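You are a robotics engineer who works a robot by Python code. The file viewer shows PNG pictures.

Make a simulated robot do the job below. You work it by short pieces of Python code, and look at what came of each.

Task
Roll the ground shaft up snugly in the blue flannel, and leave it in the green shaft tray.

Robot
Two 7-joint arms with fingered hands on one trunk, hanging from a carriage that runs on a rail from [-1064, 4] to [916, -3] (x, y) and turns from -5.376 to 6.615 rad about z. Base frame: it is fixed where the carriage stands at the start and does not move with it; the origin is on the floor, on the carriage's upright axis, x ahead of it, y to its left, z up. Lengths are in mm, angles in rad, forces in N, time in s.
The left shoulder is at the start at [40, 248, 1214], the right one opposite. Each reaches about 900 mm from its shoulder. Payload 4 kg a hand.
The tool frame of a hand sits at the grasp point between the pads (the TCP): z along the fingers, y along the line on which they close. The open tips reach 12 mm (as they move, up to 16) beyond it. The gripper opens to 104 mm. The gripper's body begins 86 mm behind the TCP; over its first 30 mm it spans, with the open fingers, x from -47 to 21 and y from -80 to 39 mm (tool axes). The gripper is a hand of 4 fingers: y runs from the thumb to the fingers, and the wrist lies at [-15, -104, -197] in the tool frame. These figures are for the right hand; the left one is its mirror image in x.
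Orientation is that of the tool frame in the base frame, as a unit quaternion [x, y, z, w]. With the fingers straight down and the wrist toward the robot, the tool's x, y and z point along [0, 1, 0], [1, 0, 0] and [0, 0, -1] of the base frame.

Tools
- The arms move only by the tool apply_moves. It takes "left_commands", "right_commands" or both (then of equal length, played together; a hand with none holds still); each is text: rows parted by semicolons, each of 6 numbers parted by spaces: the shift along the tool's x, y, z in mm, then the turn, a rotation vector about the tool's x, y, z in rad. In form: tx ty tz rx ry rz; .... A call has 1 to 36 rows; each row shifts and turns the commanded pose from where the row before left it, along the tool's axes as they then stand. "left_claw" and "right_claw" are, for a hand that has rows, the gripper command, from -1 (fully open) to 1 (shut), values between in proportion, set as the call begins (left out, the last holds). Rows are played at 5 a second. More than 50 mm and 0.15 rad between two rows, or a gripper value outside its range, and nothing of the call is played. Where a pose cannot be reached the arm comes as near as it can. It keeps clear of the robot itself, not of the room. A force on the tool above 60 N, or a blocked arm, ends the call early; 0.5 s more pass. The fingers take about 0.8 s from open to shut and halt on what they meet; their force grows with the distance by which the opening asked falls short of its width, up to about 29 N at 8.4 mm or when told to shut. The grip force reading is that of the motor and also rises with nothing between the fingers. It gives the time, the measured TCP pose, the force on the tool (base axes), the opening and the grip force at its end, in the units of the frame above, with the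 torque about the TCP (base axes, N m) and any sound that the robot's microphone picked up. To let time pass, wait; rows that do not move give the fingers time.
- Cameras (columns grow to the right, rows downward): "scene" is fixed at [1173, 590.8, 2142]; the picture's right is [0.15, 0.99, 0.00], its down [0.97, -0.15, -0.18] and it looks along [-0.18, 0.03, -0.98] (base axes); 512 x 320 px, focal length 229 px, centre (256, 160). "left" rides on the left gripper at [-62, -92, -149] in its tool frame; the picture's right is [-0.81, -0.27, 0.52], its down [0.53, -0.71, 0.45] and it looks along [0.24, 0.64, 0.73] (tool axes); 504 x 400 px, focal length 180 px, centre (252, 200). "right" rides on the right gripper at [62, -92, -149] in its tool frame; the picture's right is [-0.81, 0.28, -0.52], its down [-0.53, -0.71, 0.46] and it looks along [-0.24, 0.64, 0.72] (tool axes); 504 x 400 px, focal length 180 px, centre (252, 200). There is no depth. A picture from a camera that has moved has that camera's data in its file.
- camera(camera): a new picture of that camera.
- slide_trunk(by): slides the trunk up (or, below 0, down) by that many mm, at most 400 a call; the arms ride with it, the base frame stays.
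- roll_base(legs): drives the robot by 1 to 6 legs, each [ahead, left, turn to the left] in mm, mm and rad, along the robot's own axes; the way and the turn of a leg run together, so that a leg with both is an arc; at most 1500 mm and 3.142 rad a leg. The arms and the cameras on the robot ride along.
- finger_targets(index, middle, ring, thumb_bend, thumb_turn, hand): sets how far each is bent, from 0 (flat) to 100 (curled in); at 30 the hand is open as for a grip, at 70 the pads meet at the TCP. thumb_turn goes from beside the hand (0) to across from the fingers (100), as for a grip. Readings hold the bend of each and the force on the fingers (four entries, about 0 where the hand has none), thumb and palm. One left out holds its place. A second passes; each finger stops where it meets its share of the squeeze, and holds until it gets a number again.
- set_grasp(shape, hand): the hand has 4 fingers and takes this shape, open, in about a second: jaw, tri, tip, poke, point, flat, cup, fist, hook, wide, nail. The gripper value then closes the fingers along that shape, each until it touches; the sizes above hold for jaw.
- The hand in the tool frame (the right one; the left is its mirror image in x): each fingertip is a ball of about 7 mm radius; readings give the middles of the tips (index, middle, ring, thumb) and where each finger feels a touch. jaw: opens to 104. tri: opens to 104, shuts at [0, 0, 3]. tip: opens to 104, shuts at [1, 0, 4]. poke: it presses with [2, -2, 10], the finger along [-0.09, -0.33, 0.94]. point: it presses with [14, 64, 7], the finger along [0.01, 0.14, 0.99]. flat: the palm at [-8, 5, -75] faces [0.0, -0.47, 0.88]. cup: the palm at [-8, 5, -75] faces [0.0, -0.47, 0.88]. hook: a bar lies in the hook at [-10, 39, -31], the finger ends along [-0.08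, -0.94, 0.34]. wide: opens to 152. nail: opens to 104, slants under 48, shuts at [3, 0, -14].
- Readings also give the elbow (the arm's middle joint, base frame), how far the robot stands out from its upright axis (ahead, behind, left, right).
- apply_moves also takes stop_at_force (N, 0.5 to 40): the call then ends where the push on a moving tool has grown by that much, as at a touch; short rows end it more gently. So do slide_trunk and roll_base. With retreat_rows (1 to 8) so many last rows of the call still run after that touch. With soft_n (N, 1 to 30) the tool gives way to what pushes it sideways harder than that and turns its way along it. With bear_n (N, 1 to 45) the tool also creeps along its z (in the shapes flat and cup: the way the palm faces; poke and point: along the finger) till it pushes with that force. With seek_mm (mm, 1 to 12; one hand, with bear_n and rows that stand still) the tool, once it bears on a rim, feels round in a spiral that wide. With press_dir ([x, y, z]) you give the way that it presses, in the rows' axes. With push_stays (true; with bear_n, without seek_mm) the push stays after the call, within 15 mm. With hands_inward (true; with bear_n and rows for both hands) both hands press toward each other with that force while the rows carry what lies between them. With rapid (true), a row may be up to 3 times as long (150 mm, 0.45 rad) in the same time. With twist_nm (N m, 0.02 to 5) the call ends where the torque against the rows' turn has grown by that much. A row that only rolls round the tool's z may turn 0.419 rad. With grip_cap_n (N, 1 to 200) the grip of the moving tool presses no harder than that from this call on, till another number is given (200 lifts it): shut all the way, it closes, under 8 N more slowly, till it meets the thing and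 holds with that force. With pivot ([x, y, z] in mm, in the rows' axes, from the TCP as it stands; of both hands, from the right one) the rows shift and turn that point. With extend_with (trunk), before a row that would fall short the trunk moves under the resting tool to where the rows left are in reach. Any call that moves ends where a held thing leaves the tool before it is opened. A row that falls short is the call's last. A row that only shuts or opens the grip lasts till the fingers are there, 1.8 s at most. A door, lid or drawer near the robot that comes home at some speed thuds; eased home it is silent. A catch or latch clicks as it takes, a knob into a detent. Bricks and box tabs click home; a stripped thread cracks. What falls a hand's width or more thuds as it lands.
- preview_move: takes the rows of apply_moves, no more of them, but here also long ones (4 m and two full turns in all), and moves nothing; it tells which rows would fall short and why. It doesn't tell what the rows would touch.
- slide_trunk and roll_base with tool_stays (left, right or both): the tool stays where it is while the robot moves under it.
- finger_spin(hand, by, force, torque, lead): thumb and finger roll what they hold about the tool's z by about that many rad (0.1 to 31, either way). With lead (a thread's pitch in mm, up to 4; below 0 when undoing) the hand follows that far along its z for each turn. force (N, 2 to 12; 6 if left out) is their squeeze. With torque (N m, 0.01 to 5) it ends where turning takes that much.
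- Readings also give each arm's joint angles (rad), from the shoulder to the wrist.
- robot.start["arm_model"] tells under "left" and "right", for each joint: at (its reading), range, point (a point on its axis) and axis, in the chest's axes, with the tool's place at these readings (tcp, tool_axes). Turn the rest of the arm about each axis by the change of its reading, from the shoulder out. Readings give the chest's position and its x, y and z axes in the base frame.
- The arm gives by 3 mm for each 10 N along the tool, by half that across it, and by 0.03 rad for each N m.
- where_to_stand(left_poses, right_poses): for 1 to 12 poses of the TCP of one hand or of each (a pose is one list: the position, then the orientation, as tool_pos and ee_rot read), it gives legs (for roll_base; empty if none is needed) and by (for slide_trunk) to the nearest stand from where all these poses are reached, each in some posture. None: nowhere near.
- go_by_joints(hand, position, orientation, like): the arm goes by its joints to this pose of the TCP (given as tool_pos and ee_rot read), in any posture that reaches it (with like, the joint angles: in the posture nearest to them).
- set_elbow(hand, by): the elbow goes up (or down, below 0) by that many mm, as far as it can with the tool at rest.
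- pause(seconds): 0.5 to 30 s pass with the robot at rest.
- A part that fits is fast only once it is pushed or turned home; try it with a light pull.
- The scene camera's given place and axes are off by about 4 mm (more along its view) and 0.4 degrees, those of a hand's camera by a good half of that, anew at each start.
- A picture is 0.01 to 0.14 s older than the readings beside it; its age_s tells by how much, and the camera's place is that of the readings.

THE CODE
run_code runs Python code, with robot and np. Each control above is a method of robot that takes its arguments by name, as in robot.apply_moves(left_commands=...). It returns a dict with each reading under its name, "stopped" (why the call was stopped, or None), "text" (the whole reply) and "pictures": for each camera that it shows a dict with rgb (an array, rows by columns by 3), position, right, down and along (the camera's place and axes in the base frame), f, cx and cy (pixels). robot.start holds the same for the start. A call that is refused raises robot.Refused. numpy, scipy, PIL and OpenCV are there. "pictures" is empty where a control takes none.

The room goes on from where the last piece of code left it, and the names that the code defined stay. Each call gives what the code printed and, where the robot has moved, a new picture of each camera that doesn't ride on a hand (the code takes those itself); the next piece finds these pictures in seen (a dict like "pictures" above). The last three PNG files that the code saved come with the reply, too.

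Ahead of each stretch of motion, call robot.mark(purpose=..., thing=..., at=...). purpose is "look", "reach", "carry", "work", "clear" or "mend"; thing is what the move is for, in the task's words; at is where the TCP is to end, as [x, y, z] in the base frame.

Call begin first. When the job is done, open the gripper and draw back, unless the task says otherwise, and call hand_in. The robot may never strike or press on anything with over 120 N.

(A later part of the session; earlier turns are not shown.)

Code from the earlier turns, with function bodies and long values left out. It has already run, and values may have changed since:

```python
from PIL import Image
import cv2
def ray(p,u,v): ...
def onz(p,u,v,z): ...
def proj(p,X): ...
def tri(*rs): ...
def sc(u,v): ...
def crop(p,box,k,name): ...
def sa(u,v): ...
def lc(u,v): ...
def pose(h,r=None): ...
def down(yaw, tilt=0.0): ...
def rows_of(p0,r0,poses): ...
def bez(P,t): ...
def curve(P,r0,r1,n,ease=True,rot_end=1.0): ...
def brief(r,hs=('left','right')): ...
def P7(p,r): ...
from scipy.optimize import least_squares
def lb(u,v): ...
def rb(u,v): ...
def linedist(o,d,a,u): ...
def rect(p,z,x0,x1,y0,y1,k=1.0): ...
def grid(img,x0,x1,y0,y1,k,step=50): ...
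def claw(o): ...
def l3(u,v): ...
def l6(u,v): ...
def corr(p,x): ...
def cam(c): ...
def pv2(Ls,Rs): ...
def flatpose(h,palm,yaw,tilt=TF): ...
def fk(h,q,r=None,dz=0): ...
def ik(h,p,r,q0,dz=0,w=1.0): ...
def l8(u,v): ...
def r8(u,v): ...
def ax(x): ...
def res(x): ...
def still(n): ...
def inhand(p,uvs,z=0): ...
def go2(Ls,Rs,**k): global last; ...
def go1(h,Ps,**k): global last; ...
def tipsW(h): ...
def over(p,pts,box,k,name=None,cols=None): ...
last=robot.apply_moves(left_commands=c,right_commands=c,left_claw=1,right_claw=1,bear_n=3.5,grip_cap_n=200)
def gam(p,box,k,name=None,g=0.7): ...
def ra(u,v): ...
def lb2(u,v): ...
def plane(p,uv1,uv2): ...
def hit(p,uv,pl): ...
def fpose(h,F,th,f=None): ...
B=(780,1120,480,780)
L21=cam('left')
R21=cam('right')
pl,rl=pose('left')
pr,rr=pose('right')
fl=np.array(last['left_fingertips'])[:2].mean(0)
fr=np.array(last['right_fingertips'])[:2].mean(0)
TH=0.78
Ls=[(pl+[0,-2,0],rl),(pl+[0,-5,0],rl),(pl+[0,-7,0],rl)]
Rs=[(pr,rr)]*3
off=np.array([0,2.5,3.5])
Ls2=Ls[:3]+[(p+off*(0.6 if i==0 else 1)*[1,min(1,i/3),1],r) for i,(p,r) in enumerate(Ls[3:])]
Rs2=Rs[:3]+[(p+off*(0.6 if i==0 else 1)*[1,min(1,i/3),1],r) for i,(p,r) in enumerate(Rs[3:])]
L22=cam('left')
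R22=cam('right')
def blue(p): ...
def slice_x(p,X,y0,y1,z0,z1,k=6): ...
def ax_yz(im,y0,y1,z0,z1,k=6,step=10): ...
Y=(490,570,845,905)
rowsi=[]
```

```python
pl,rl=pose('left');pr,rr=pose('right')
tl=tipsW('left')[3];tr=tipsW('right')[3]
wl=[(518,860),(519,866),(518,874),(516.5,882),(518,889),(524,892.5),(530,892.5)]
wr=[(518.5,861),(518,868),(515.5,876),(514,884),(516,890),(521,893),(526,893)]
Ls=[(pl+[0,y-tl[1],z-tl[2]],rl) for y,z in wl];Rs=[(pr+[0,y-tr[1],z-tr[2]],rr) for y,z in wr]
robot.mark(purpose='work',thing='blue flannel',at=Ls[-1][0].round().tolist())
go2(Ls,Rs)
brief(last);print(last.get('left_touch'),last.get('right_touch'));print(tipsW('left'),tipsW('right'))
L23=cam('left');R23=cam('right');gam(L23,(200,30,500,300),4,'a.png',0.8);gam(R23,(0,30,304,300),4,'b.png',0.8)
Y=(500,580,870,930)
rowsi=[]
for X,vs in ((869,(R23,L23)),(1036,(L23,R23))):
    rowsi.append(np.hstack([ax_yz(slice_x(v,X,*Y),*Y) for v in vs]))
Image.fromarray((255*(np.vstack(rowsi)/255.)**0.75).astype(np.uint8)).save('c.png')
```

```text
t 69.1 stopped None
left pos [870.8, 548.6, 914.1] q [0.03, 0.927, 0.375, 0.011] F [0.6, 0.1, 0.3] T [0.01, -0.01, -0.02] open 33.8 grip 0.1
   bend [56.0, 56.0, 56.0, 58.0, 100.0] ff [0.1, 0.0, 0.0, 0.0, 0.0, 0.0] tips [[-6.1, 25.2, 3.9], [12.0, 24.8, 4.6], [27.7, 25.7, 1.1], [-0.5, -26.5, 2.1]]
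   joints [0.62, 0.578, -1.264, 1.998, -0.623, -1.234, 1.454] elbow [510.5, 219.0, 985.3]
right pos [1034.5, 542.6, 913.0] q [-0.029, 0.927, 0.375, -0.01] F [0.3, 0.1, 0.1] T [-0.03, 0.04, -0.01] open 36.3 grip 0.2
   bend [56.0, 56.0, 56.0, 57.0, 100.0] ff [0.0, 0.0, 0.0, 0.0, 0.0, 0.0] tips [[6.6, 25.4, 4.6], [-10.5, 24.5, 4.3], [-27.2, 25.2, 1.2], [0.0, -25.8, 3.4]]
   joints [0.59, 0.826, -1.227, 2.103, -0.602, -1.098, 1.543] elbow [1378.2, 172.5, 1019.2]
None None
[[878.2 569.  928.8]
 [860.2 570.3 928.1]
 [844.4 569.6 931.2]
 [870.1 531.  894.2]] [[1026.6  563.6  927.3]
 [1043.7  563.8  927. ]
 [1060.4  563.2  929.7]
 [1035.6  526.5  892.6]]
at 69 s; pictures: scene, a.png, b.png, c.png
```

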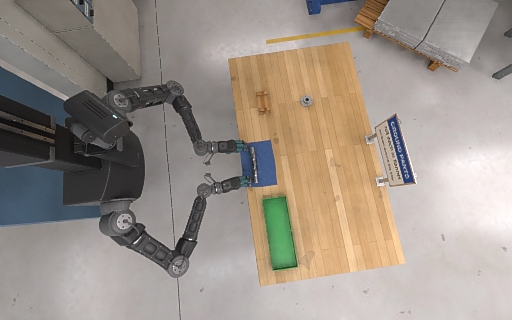

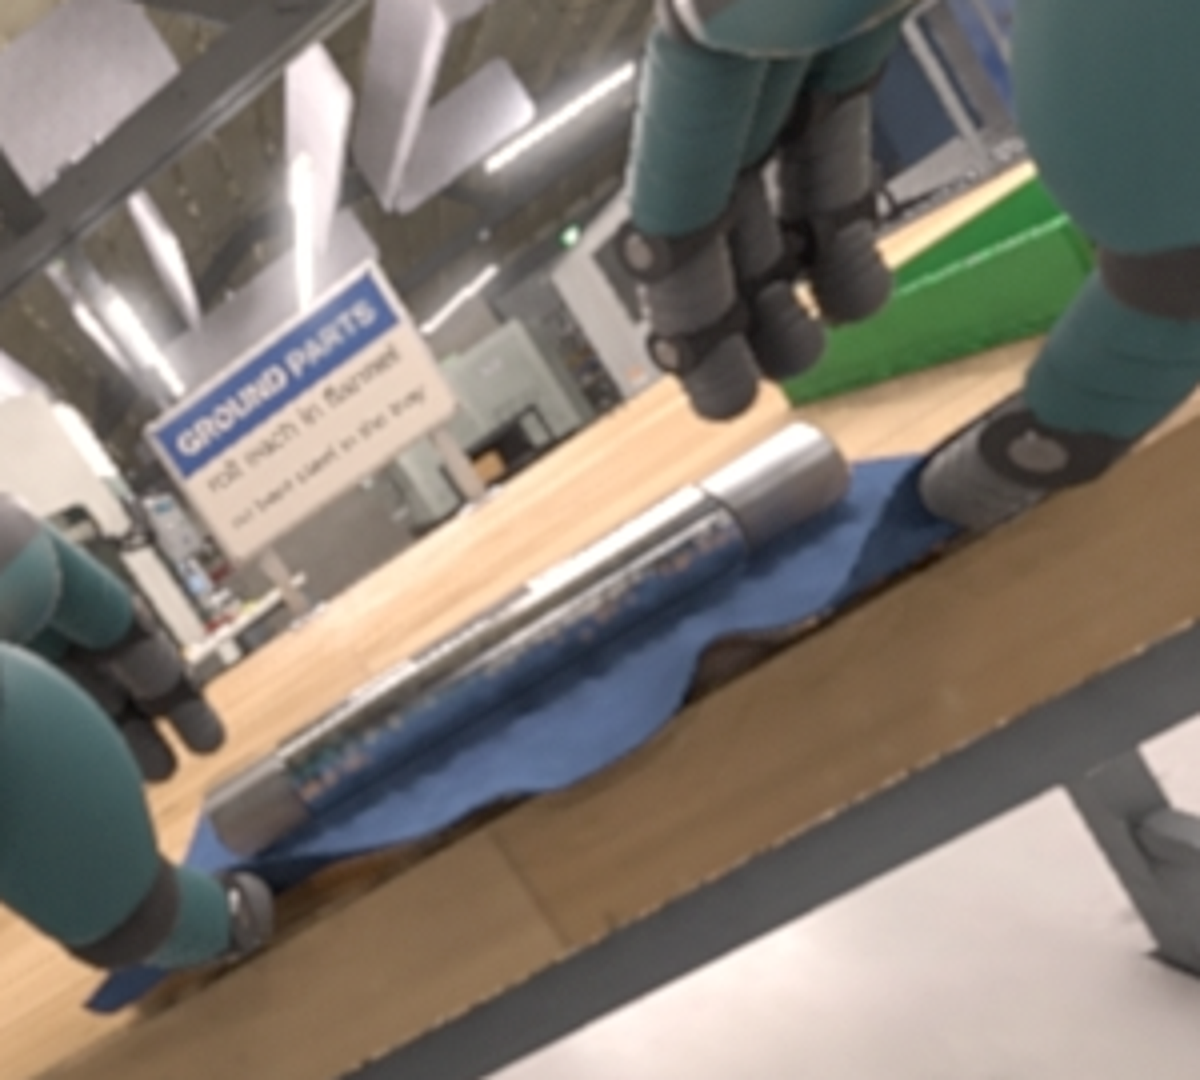

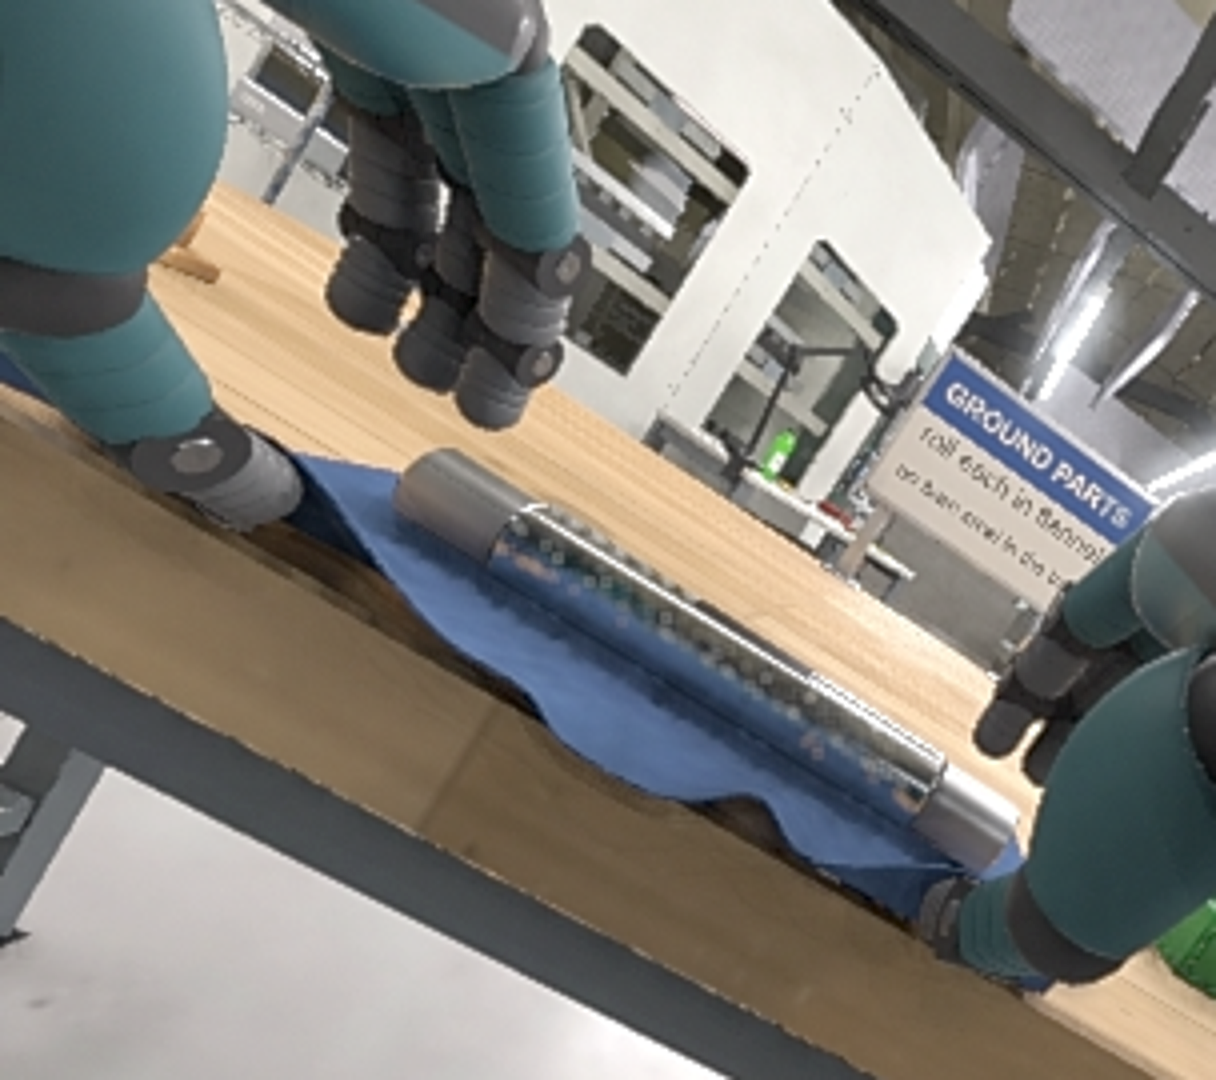

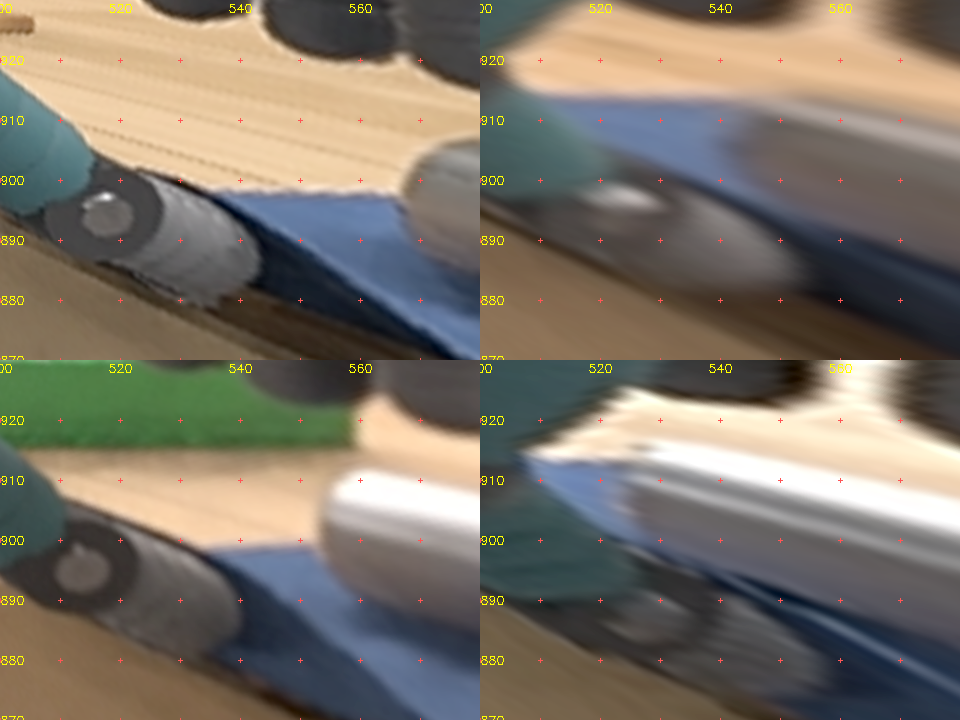

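```python
pl,rl=pose('left');pr,rr=pose('right')
Ls=[(pl+[0,-4.5,-3],rl),(pl+[0,-9,-6],rl),(pl+[0,-9,-6],rl),(pl+[0,-9,-6],rl),(pl+[0,-9,-6],rl)]
Rs=[(pr+[0,-6,-3],rr),(pr+[0,-12,-5],rr),(pr+[0,-12,-5],rr),(pr+[0,-12,-5],rr),(pr+[0,-12,-5],rr)]
go2(Ls,Rs,left_claw=1,right_claw=1,grip_cap_n=12)
brief(last);print(last.get('left_touch'),last.get('right_touch'));print(tipsW('left'),tipsW('right'))
L24=cam('left');R24=cam('right');gam(L24,(200,30,500,300),4,'a.png',0.7);gam(R24,(0,30,304,300),4,'b.png',0.7)
Image.fromarray(np.hstack([gam(R24,(30,90,120,180),8,None,0.55),gam(L24,(390,90,480,180),8,None,0.55)])).save('c.png')
```

```text
t 70.7 stopped None
left pos [870.2, 540.3, 907.4] q [0.03, 0.927, 0.375, 0.011] F [0.8, 0.7, -0.1] T [-0.02, -0.02, -0.02] open 0.0 grip 0.0
   bend [68.0, 71.0, 71.0, 70.0, 100.0] ff [0.0, 0.0, 0.0, 0.1, 0.1, 0.0] tips [[-5.7, 4.4, 5.3], [10.3, 3.9, 4.8], [28.0, 2.2, 0.1], [-0.1, -8.4, 3.8]]
   joints [0.599, 0.581, -1.272, 2.007, -0.649, -1.241, 1.463] elbow [511.5, 211.4, 980.9]
right pos [1036.4, 530.8, 907.6] q [-0.029, 0.927, 0.375, -0.01] F [0.1, -0.7, 0.5] T [0.02, -0.02, 0.01] open 0.0 grip 0.1
   bend [69.0, 69.0, 71.0, 71.0, 100.0] ff [0.0, 0.0, 0.0, 0.0, 0.1, 0.0] tips [[5.8, 8.8, 3.9], [-10.8, 9.8, 3.7], [-26.2, 2.9, -0.1], [0.0, -7.1, 2.2]]
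   joints [0.564, 0.833, -1.234, 2.122, -0.634, -1.112, 1.552] elbow [1376.4, 165.8, 1016.3]
None None
[[876.3 546.8 906.6]
 [860.3 547.1 906.7]
 [842.4 543.7 908.9]
 [870.1 536.9 898.8]] [[1030.   539.5  910.9]
 [1046.6  541.1  911.8]
 [1062.4  534.4  909.8]
 [1036.6  527.2  901.1]]
at 72 s; pictures: scene, a.png, b.png, c.png
```

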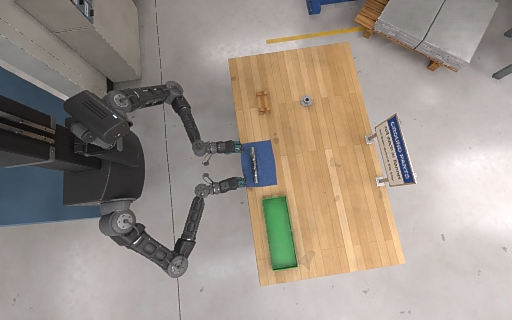

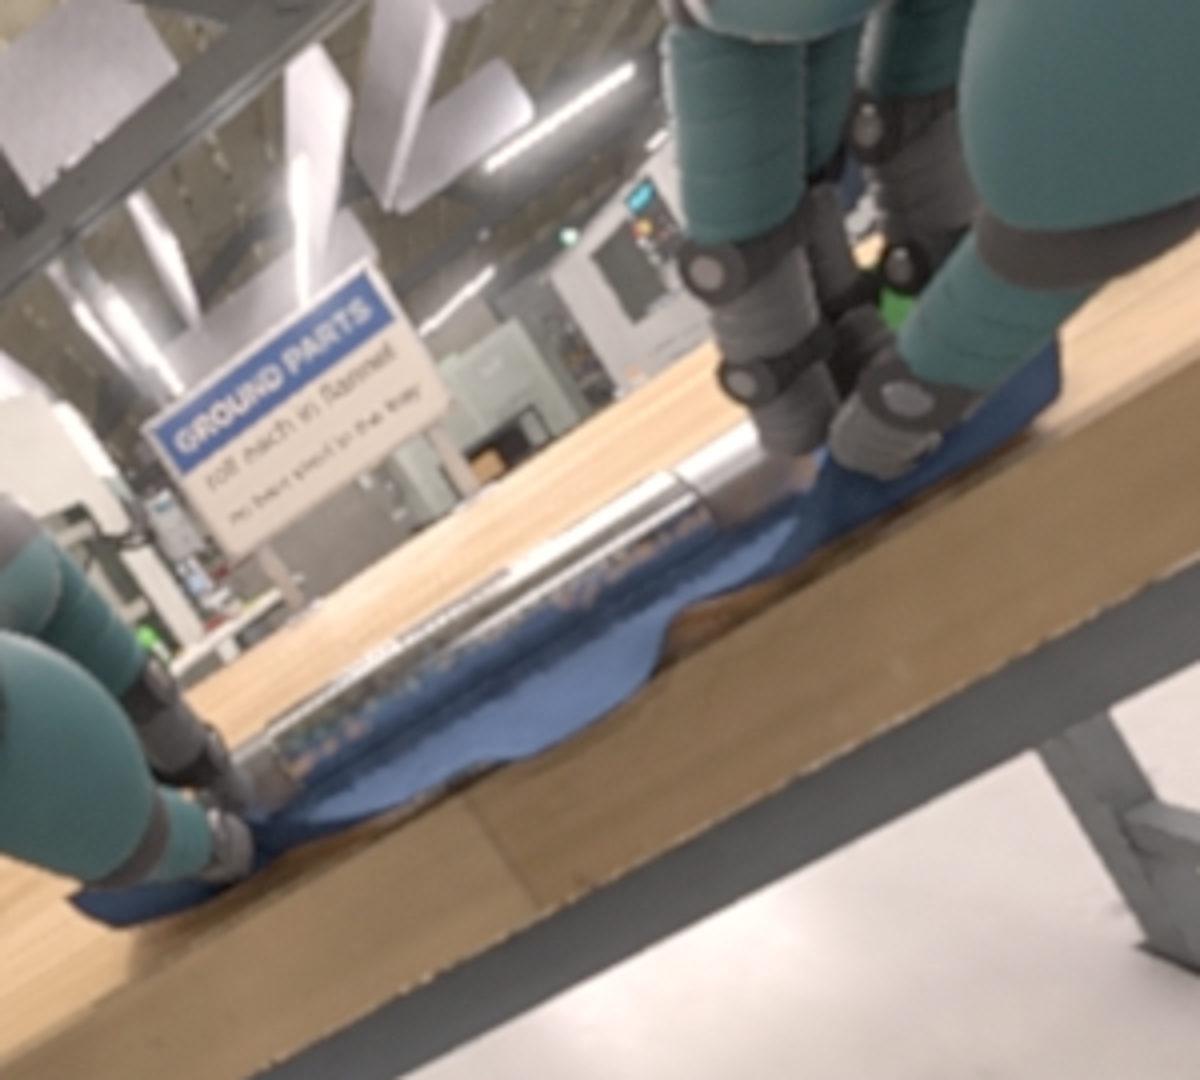

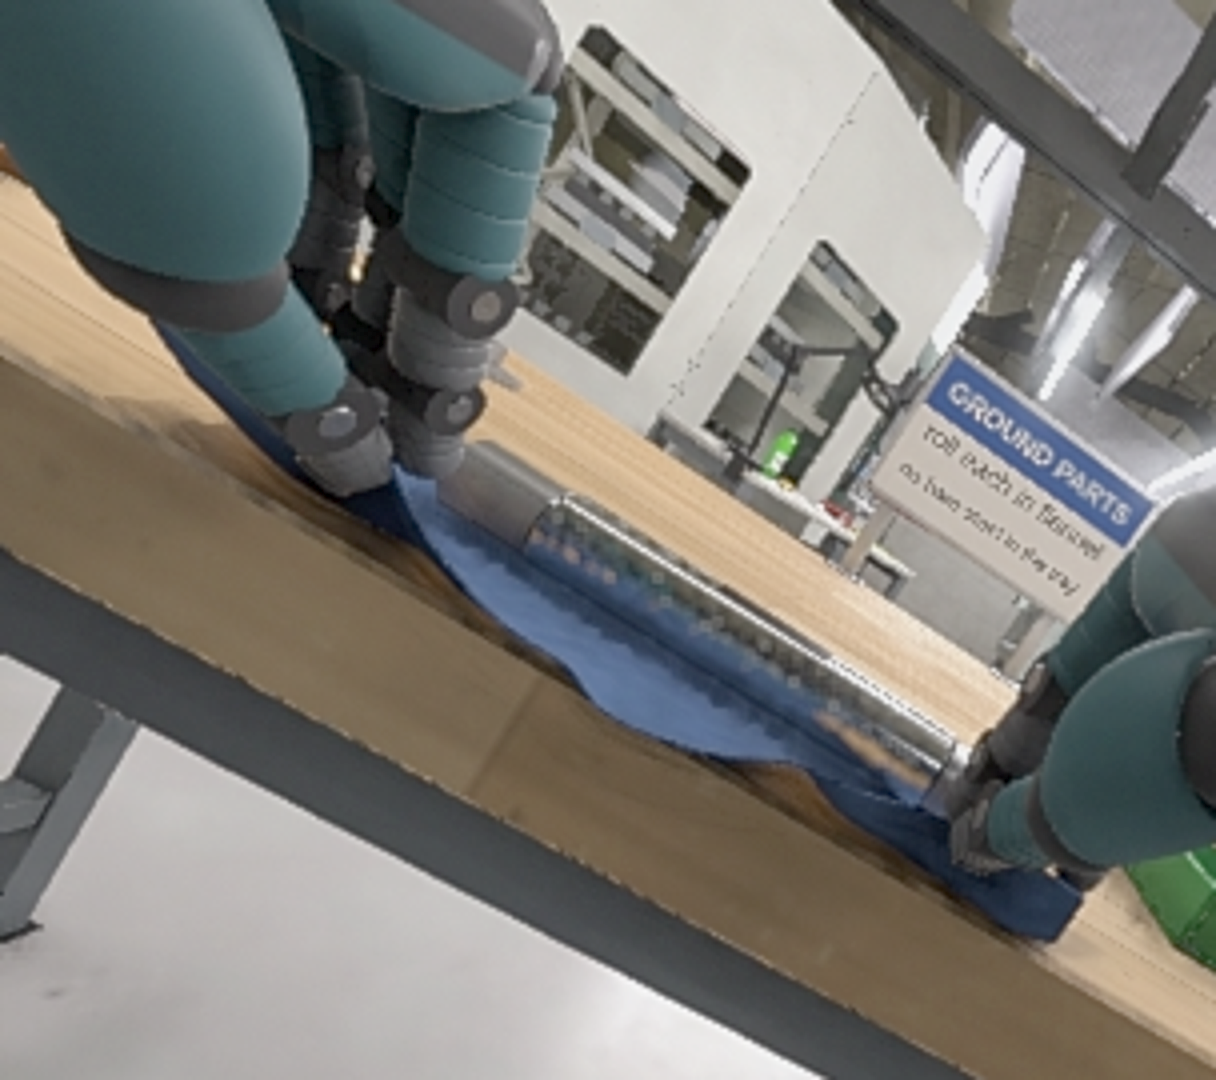

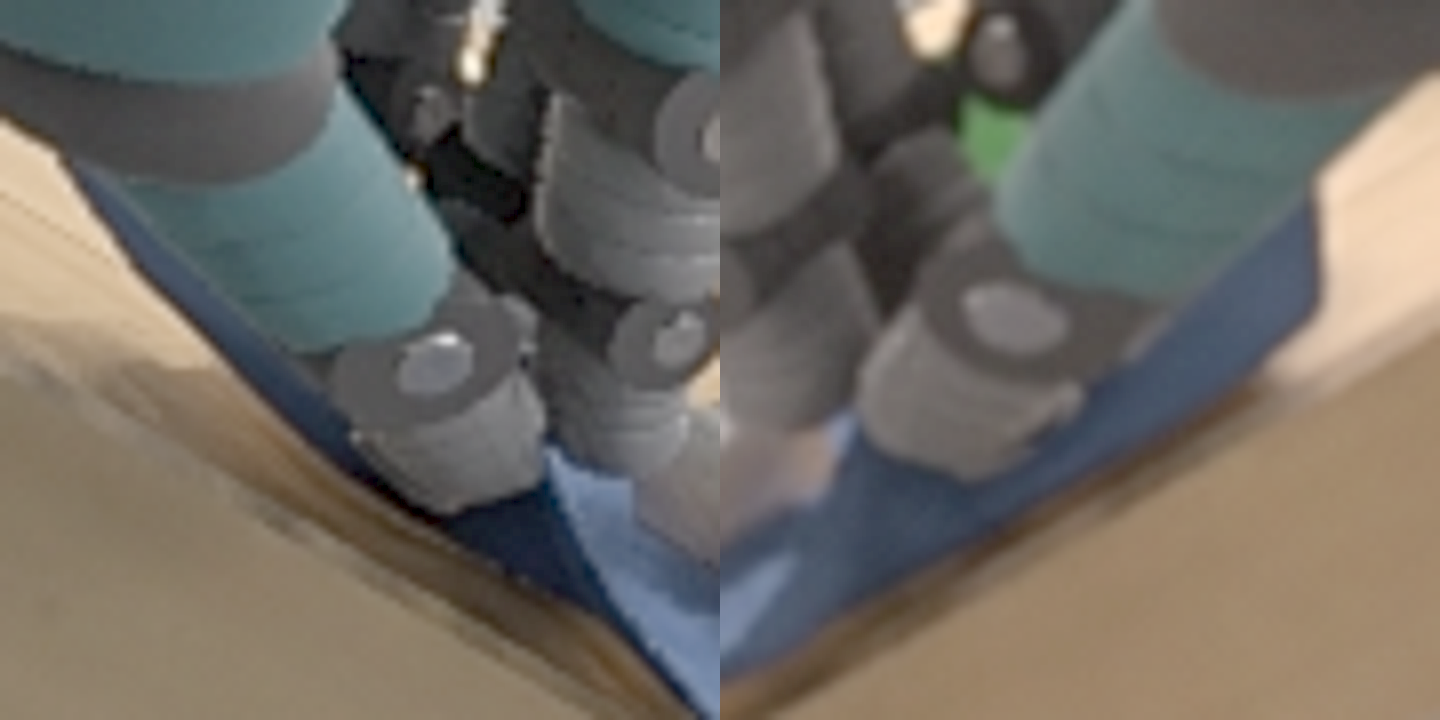

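```python
def la(u,v): return 200+u/4,30+v/4
def rbb(u,v): return u/4,30+v/4
# step rings of the shaft, top points, in both low views
print('right step',tri(ray(L23,*la(722,515)),ray(R23,*rbb(930,795))))
print('left step',tri(ray(L23,*la(293,785)),ray(R23,*rbb(508,535))))
def fitcyl(obs,x0,r=13.5,z=None,xm=950):
    def ax(x):
        a=np.array([xm,x[0],x[2] if z is None else z]);u=np.array([1,x[1],0]);return a,u/np.linalg.norm(u)
    def res(x):
        a,u=ax(x);rr_=r if r else x[3]
        return [(linedist(*ray(p,*uv),a,u)-rr_) for p,uv in obs]+[1e-3*(x[2]-x0[2]),1e-3*(x[3]-x0[3])]
    s=least_squares(res,x0,x_scale=[1,.01,1,1]);return np.round(s.x,3).tolist(),np.array(res(s.x))[:-2]
def a21(u,v): return 200+u/4,50+v/4
def b21(u,v): return u/4,50+v/4
top=[(L21,a21(520,157)),(L21,a21(300,318)),(L21,a21(125,450)),(R21,b21(720,168)),(R21,b21(900,318)),(R21,b21(1080,470))]
low=[(L23,la(690,487)),(L23,la(500,606)),(L23,la(285,748)),(R23,rbb(560,507)),(R23,rbb(760,635)),(R23,rbb(940,753))]
print(fitcyl(top,[600,-0.05,894,13.5],z=894));print(fitcyl(top+low,[600,-0.05,894,13.5]))
```

```text
right step (array([1027.1,  589.9,  893.5]), [1.1, 1.1])
left step (array([883.5, 594.2, 891.9]), [1.2, 1.2])
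([595.215, -0.061, 894.0, 13.5], array([-0.5,  0.3,  0. , -0.3,  0.2,  0.3]))
([599.896, -0.055, 890.307, 13.5], array([-0.7,  0.3,  0.3, -0.1,  0.2,  0. ,  0.7,  0.7, -1.5, -0.3,  0.3,
        0.1]))
at 72 s; pictures: none, as the robot has not moved
```

```python
pl,rl=pose('left');pr,rr=pose('right')
PtL=np.array([0,-2,4.4]);PtR=np.array([0,1,3.])
CL=np.array([599,892.8]);CR=np.array([593,893.3])
from scipy.interpolate import CubicSpline
def arc(h,P0,C,way,x1,n,Pt):
    pts=np.array([P0[1:]]+[C+w for w in way]);s=np.r_[0,np.cumsum(np.linalg.norm(np.diff(pts,axis=0),axis=1))];cs=CubicSpline(s/s[-1],pts)
    out=[]
    for i in range(1,n+1):
        u=i/n;u=0.7*u+0.3*(3*u*u-2*u**3);th=0.77+(-0.55-0.77)*u
        out.append(fpose(h,[P0[0]+(x1-P0[0])*u,*cs(u)],th,Pt))
    return out
way=[(-48,28),(-16,45),(7,41),(19,30)]
Ls=arc('left',pl+rl.apply(PtL),CL,way,870.5,12,PtL);Rs=arc('right',pr+rr.apply(PtR),CR,[(-48,28),(-16,43),(6,39),(17,29)],1042,12,PtR)
print(pv2(Ls,Rs))
robot.mark(purpose='work',thing='blue flannel',at=Ls[-1][0].round().tolist())
go2(Ls,Rs)
brief(last);print(last.get('left_touch'),last.get('right_touch'));print(tipsW('left'),tipsW('right'))
L25=cam('left');R25=cam('right');gam(L25,(200,30,500,330),4,'a.png',0.75);gam(R25,(0,30,304,330),4,'b.png',0.75)
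Image.fromarray(np.vstack([grid(rect(p,895,*B,3),*B,3)[150:800] for p in (L25,R25)])).save('c.png')
```

```text
every row is in reach
left fingertips at the last pose, as now bent (base frame): [[879.0, 621.0, 920.0], [859.0, 621.0, 921.0], [843.0, 622.0, 925.0], [871.0, 613.0, 925.0]]
right fingertips at the last pose, as now bent (base frame): [[1036.0, 610.0, 921.0], [1052.0, 612.0, 920.0], [1068.0, 611.0, 927.0], [1043.0, 606.0, 924.0]]
t 74.7 stopped None
left pos [870.7, 620.9, 923.7] q [0.034, 0.962, -0.27, -0.008] F [-0.9, 0.0, -0.1] T [0.0, -0.02, -0.01] open 0.0 grip 12.2
   bend [69.0, 71.0, 72.0, 70.0, 100.0] ff [0.0, 0.1, 0.1, 0.0, 0.0, 0.0] tips [[-7.7, 2.6, 4.0], [11.4, 1.3, 4.5], [28.2, -1.6, 0.7], [0.2, -6.9, 4.1]]
   joints [1.154, 0.086, -0.913, 0.944, 0.81, -1.682, 0.579] elbow [659.9, 348.3, 1101.5]
right pos [1041.2, 610.6, 926.1] q [-0.032, 0.962, -0.271, 0.009] F [-0.3, -0.6, 0.7] T [-0.01, 0.0, 0.04] open 0.0 grip 12.3
   bend [70.0, 71.0, 71.0, 70.0, 100.0] ff [0.0, 0.0, 0.0, 0.0, 0.0, 0.1] tips [[5.5, 1.1, 2.9], [-10.6, 2.7, 2.8], [-26.2, 2.9, -0.1], [-3.5, -5.1, 3.0]]
   joints [1.175, 0.333, -1.047, 1.126, 1.009, -1.648, 0.564] elbow [1243.3, 328.4, 1107.1]
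None None
[[878.4 620.5 919. ]
 [859.3 620.5 919.1]
 [842.4 621.1 923.9]
 [869.9 612.9 923.8]] [[1035.8  609.7  923.1]
 [1051.7  612.1  922.3]
 [1067.2  614.9  924.7]
 [1045.1  604.9  926.2]]
at 76 s; pictures: scene, a.png, b.png, c.png
```

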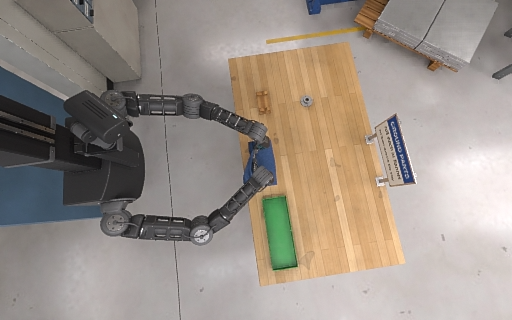

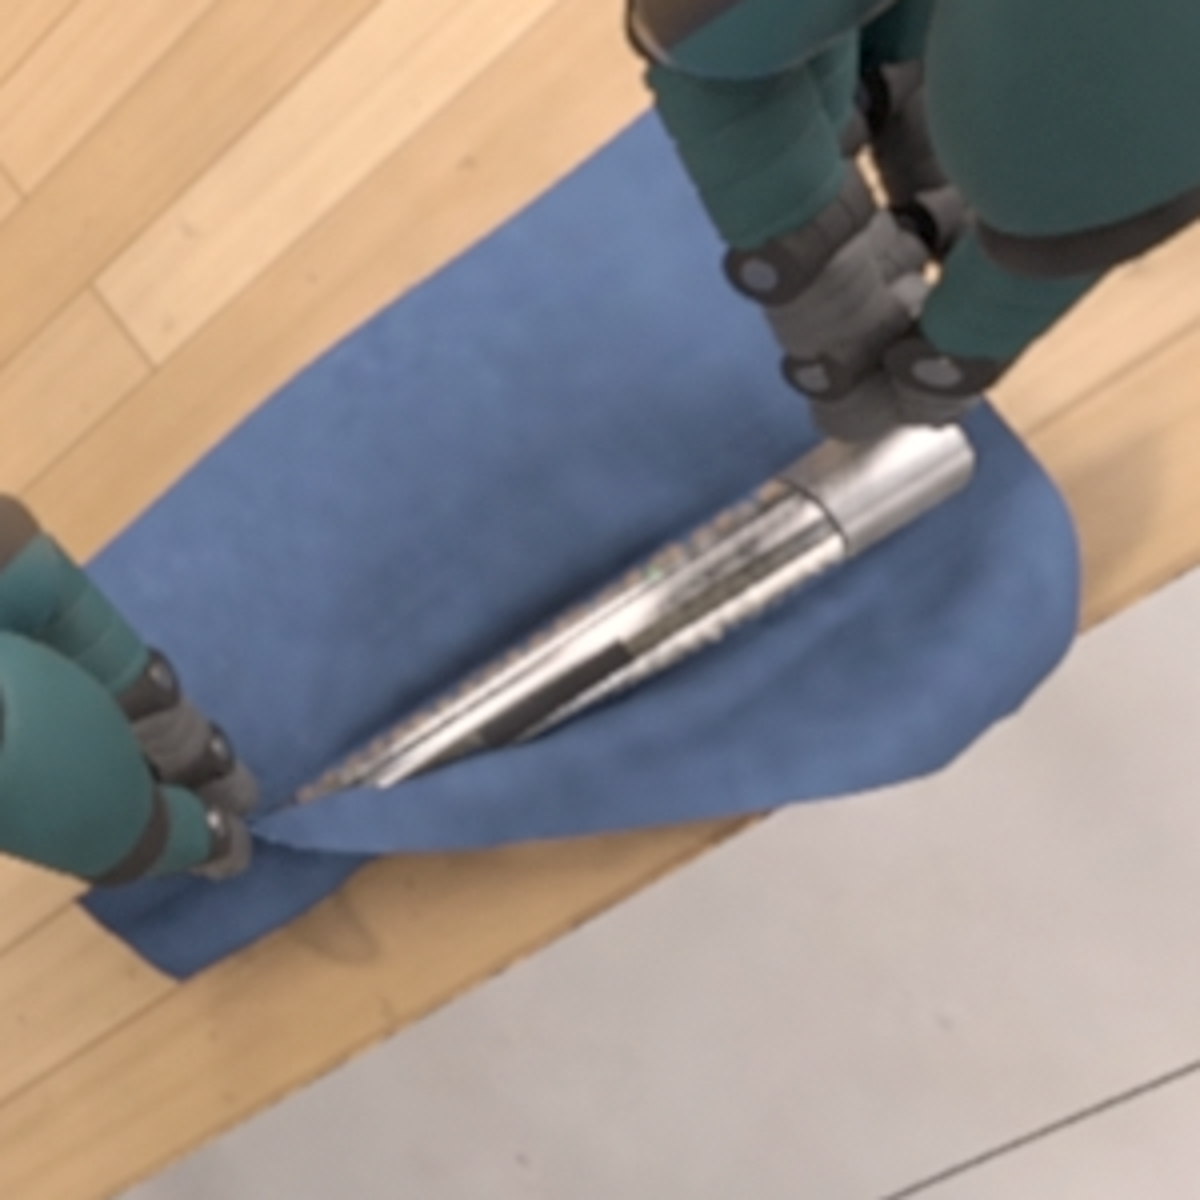

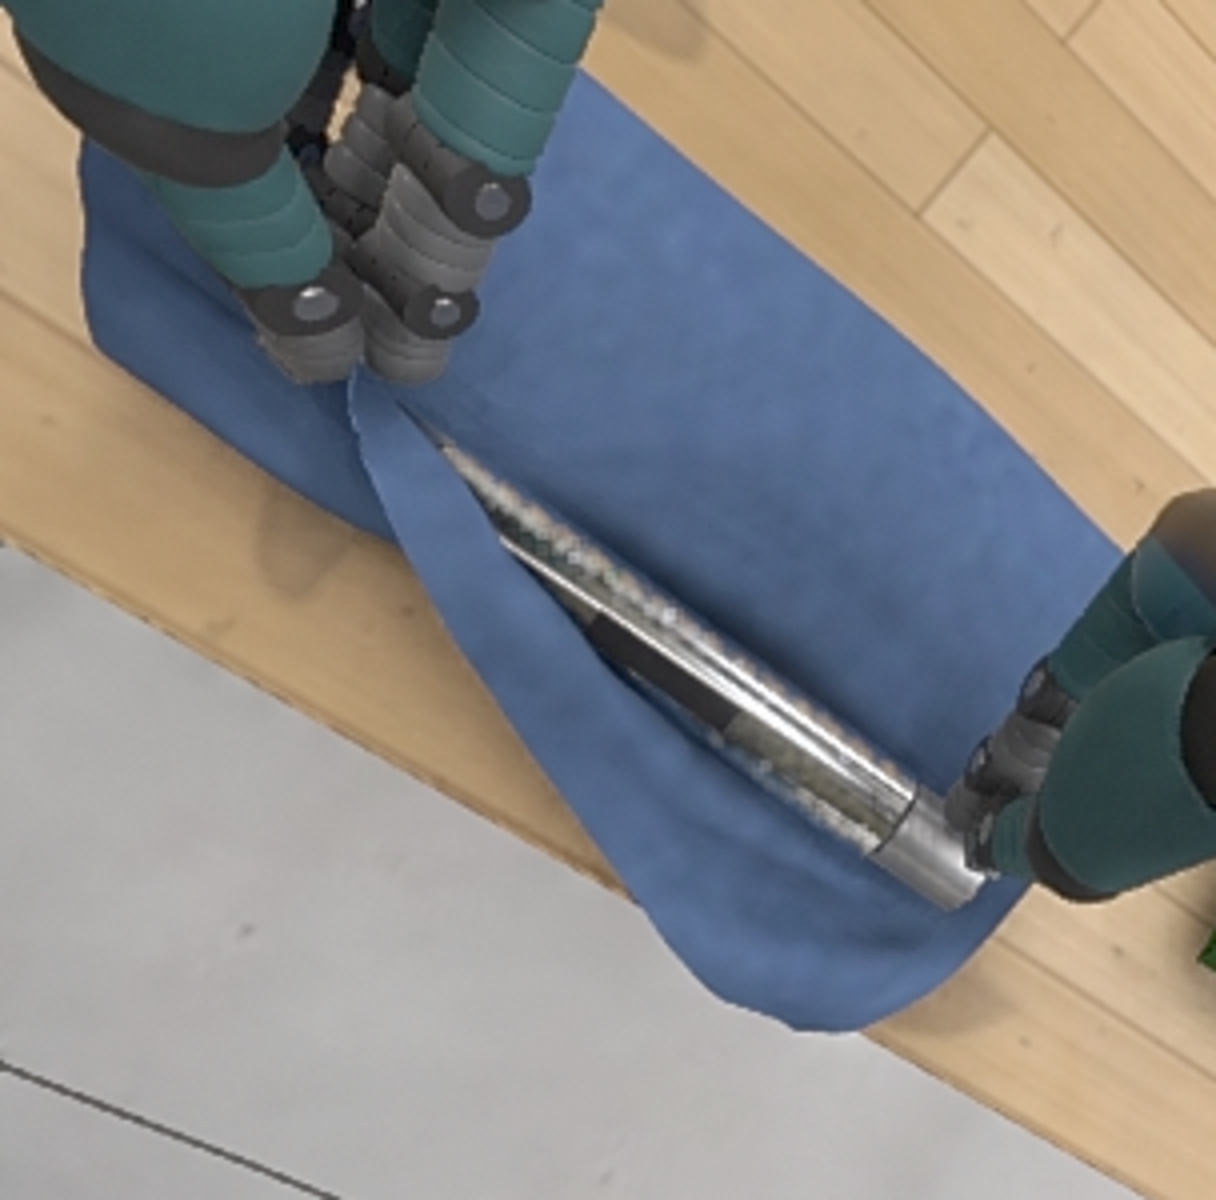

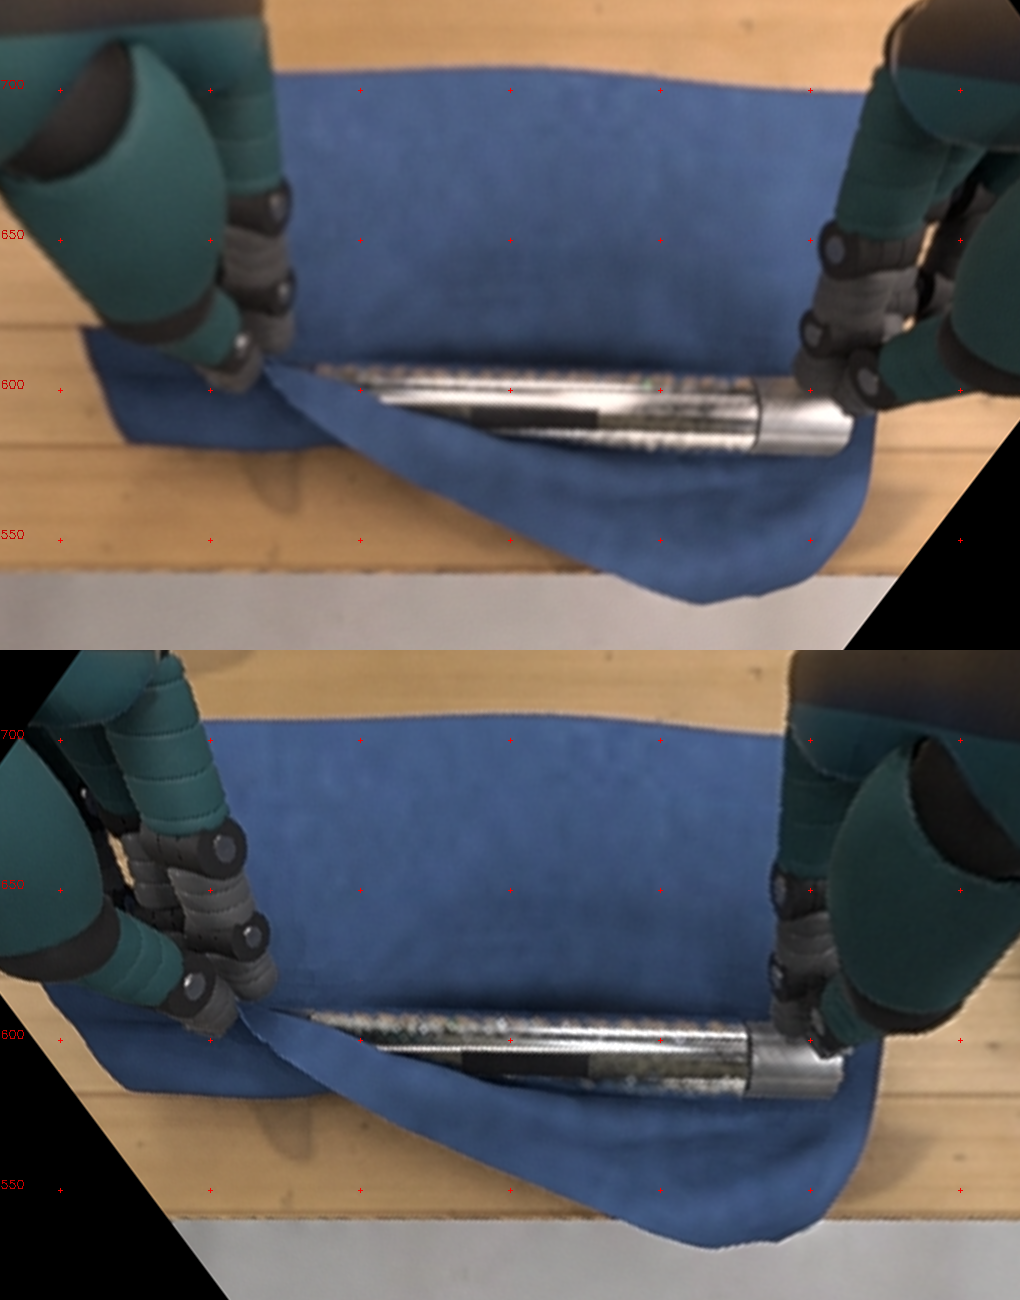

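```python
def outline(p,pts,ref,n=6):
    # refine a rough polyline of the blue border to sub-pixel
    a=p['rgb'].astype(np.float32);m=(a[...,2]-a[...,0])/(a.sum(-1)+20)
    pts=np.array([ref(*q) for q in pts]);out=[]
    from scipy.ndimage import map_coordinates
    for q0,q1 in zip(pts[:-1],pts[1:]):
        t=(q1-q0)/np.linalg.norm(q1-q0);nn=np.array([-t[1],t[0]])
        for u in np.arange(n)/n:
            c=q0+(q1-q0)*u;ss=np.linspace(-3,3,25);P=c+ss[:,None]*nn
            v=map_coordinates(m,[P[:,1]-.5,P[:,0]-.5],order=1);g=np.abs(np.gradient(v));w=g**3
            out.append(c+nn*(ss*w).sum()/w.sum())
    return np.array(out)
eL=outline(L25,[(300,848),(420,853),(560,838),(700,818),(850,793),(940,770),(1020,707),(1075,630),(1075,520),(1030,445),(985,395)],la)
eR=outline(R25,[(362,450),(400,545),(470,660),(560,790),(640,905),(720,997),(800,1028),(860,1028),(940,985),(1000,925),(1030,880)],rbb)
def match(pa,ea,pb,eb):
    out=[]
    for uv in ea:
        o,d=ray(pa,*uv);n=np.cross(d,pb['position']-o);n/=np.linalg.norm(n)
        v=np.array([ray(pb,*w)[1]@n for w in eb])
        c=[]
        for i in np.where(v[:-1]*v[1:]<=0)[0]:
            w=eb[i]+(eb[i+1]-eb[i])*v[i]/(v[i]-v[i+1]);X,_=tri((o,d),ray(pb,*w))
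            if 850<X[2]<940:c.append(X)
        out.append(c)
    return out
for c in match(L25,eL[::2],R25,eR): print(*c)
print('corners',tri(ray(L25,*la(940,770)),ray(R25,*rbb(722,998))),tri(ray(L25,*la(1020,709)),ray(R25,*rbb(797,1029))))
print(fitcyl([(L25,la(778,481)),(L25,la(560,618)),(L25,la(330,775)),(L25,la(845,558)),(L25,la(680,655)),(R25,rbb(915,785)),(R25,rbb(700,630)),(R25,rbb(470,465)),(R25,rbb(870,856))],[595,-0.03,893,13.5],z=893))
crop(seen['scene'],(225,125,295,200),12,'a.png')
```

```text
[882.5 596.8 915.1]
[887.8 588.6 904.3]
[895.3 581.4 897.8]
[904.8 576.3 896.7]
[915.  569.1 890.3]
[926.1 563.  886. ]
[937.  556.6 881.3]
[948.5 549.2 872.6]
[960.5 541.1 862.5]
[972.8 533.7 855.3]

[995.5 526.3 860.8]





[1022.2  536.   906.2]
[1023.5  540.1  916.3]
[1041.4  533.4  892.4]
[1044.3  537.5  898.5]
[1051.3  540.2  896.3]
[1056.9  546.2  896.1]
[1060.7  553.2  898. ]
[1064.3  560.1  898.5]
[1067.2  565.9  897.1]
[1069.6  571.6  895. ]
[1071.5  577.3  892.9]
[1072.9  582.   891.4]
[1073.9  586.9  890.5]
corners (array([1019.6,  523.9,  879.2]), [1.3, 1.3]) (array([1045.4,  523.7,  871. ]), [1.3, 1.3])
([593.578, -0.013, 893.0, 13.5], array([-2.8, -0.5, -0.5, -0.3, -2. , -1. , -0.3,  0.2, -2.6]))
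at 76 s; pictures: a.png
```

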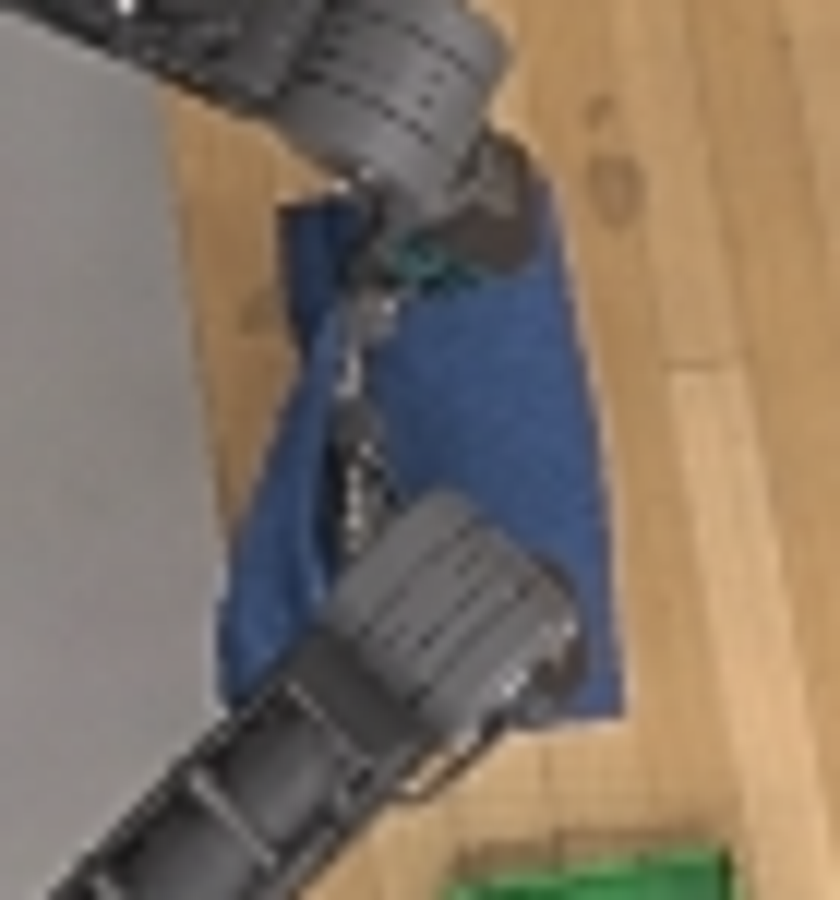

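```python
robot.mark(purpose='mend',thing='blue flannel',at=[1030,515,885])
pr,rr=pose('right')
b,rb_=fpose('right',[1030,530,908],0.78,[-2,25,4.4]);print(b)
Rs=curve([pr,pr+[0,-25,32],b+[0,0,45],b],rr,rb_,12)
for p,r in Rs: print(p+r.apply([-2,25,4.4]),p+r.apply([0,-26,3]),round(np.linalg.norm(p+r.apply([62,-92,-149])-L25['position'])))
go1('right',Rs,right_claw=claw(38))
brief(last);print(tipsW('right'))
L26=cam('left');R26=cam('right');gam(L26,(200,30,504,330),4,'a.png',0.75);gam(R26,(0,30,304,330),4,'b.png',0.75)
```

```text
[1029.3  509.1  893.5]
[1041.8  626.4  915.2] [1042.7  581.9  940.2] 52
[1041.3  620.5  922.1] [1042.3  573.9  943. ] 65
[1040.3  611.8  928.5] [1041.5  563.2  944.2] 87
[1039.   600.9  933.4] [1040.2  550.7  942.9] 115
[1037.3  588.5  936.3] [1038.6  537.6  939. ] 148
[1035.6  575.5  937.1] [1036.8  524.7  932.6] 181
[1033.8  562.7  935.6] [1035.  513.  924.] 215
[1032.3  551.   931.8] [1033.2  503.3  913.7] 246
[1031.1  541.5  926.2] [1031.8  496.4  902.2] 274
[1030.3  534.9  919.4] [1030.9  492.8  890.7] 297
[1030.   531.4  913. ] [1030.4  492.   880.5] 314
[1030.  530.  908.] [1030.2  492.7  873.1] 326
t 79.1 stopped None
left pos [871.0, 621.1, 923.7] q [0.034, 0.962, -0.269, -0.008] F [-0.8, -0.5, 0.8] T [-0.02, 0.0, 0.03] open 0.0 grip 12.1
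   bend [69.0, 71.0, 72.0, 70.0, 100.0] ff [0.0, 0.0, 0.1, 0.0, 0.0, 0.0] tips [[-7.7, 2.6, 4.0], [11.4, 1.3, 4.5], [28.2, -1.6, 0.7], [0.2, -6.9, 4.1]]
   joints [1.154, 0.086, -0.913, 0.946, 0.808, -1.682, 0.581] elbow [659.9, 348.3, 1101.5]
right pos [1028.4, 509.0, 893.5] q [-0.026, 0.925, 0.378, -0.008] F [-0.2, -0.8, -0.1] T [0.0, -0.02, 0.0] open 33.9 grip 0.0
   bend [55.0, 56.0, 55.0, 57.0, 100.0] ff [0.1, 0.0, 0.0, 0.1, 0.1, 0.0] tips [[6.4, 25.1, 4.4], [-10.7, 25.5, 3.7], [-27.3, 27.5, 0.2], [0.6, -27.1, 4.5]]
   joints [0.555, 0.826, -1.306, 2.136, -0.705, -1.176, 1.595] elbow [1376.1, 162.7, 1014.4]
[[1020.8  529.6  907.9]
 [1037.9  530.3  908.8]
 [1054.5  530.2  912.7]
 [1028.8  492.8  871.3]]
at 79 s; pictures: scene, a.png, b.png
```

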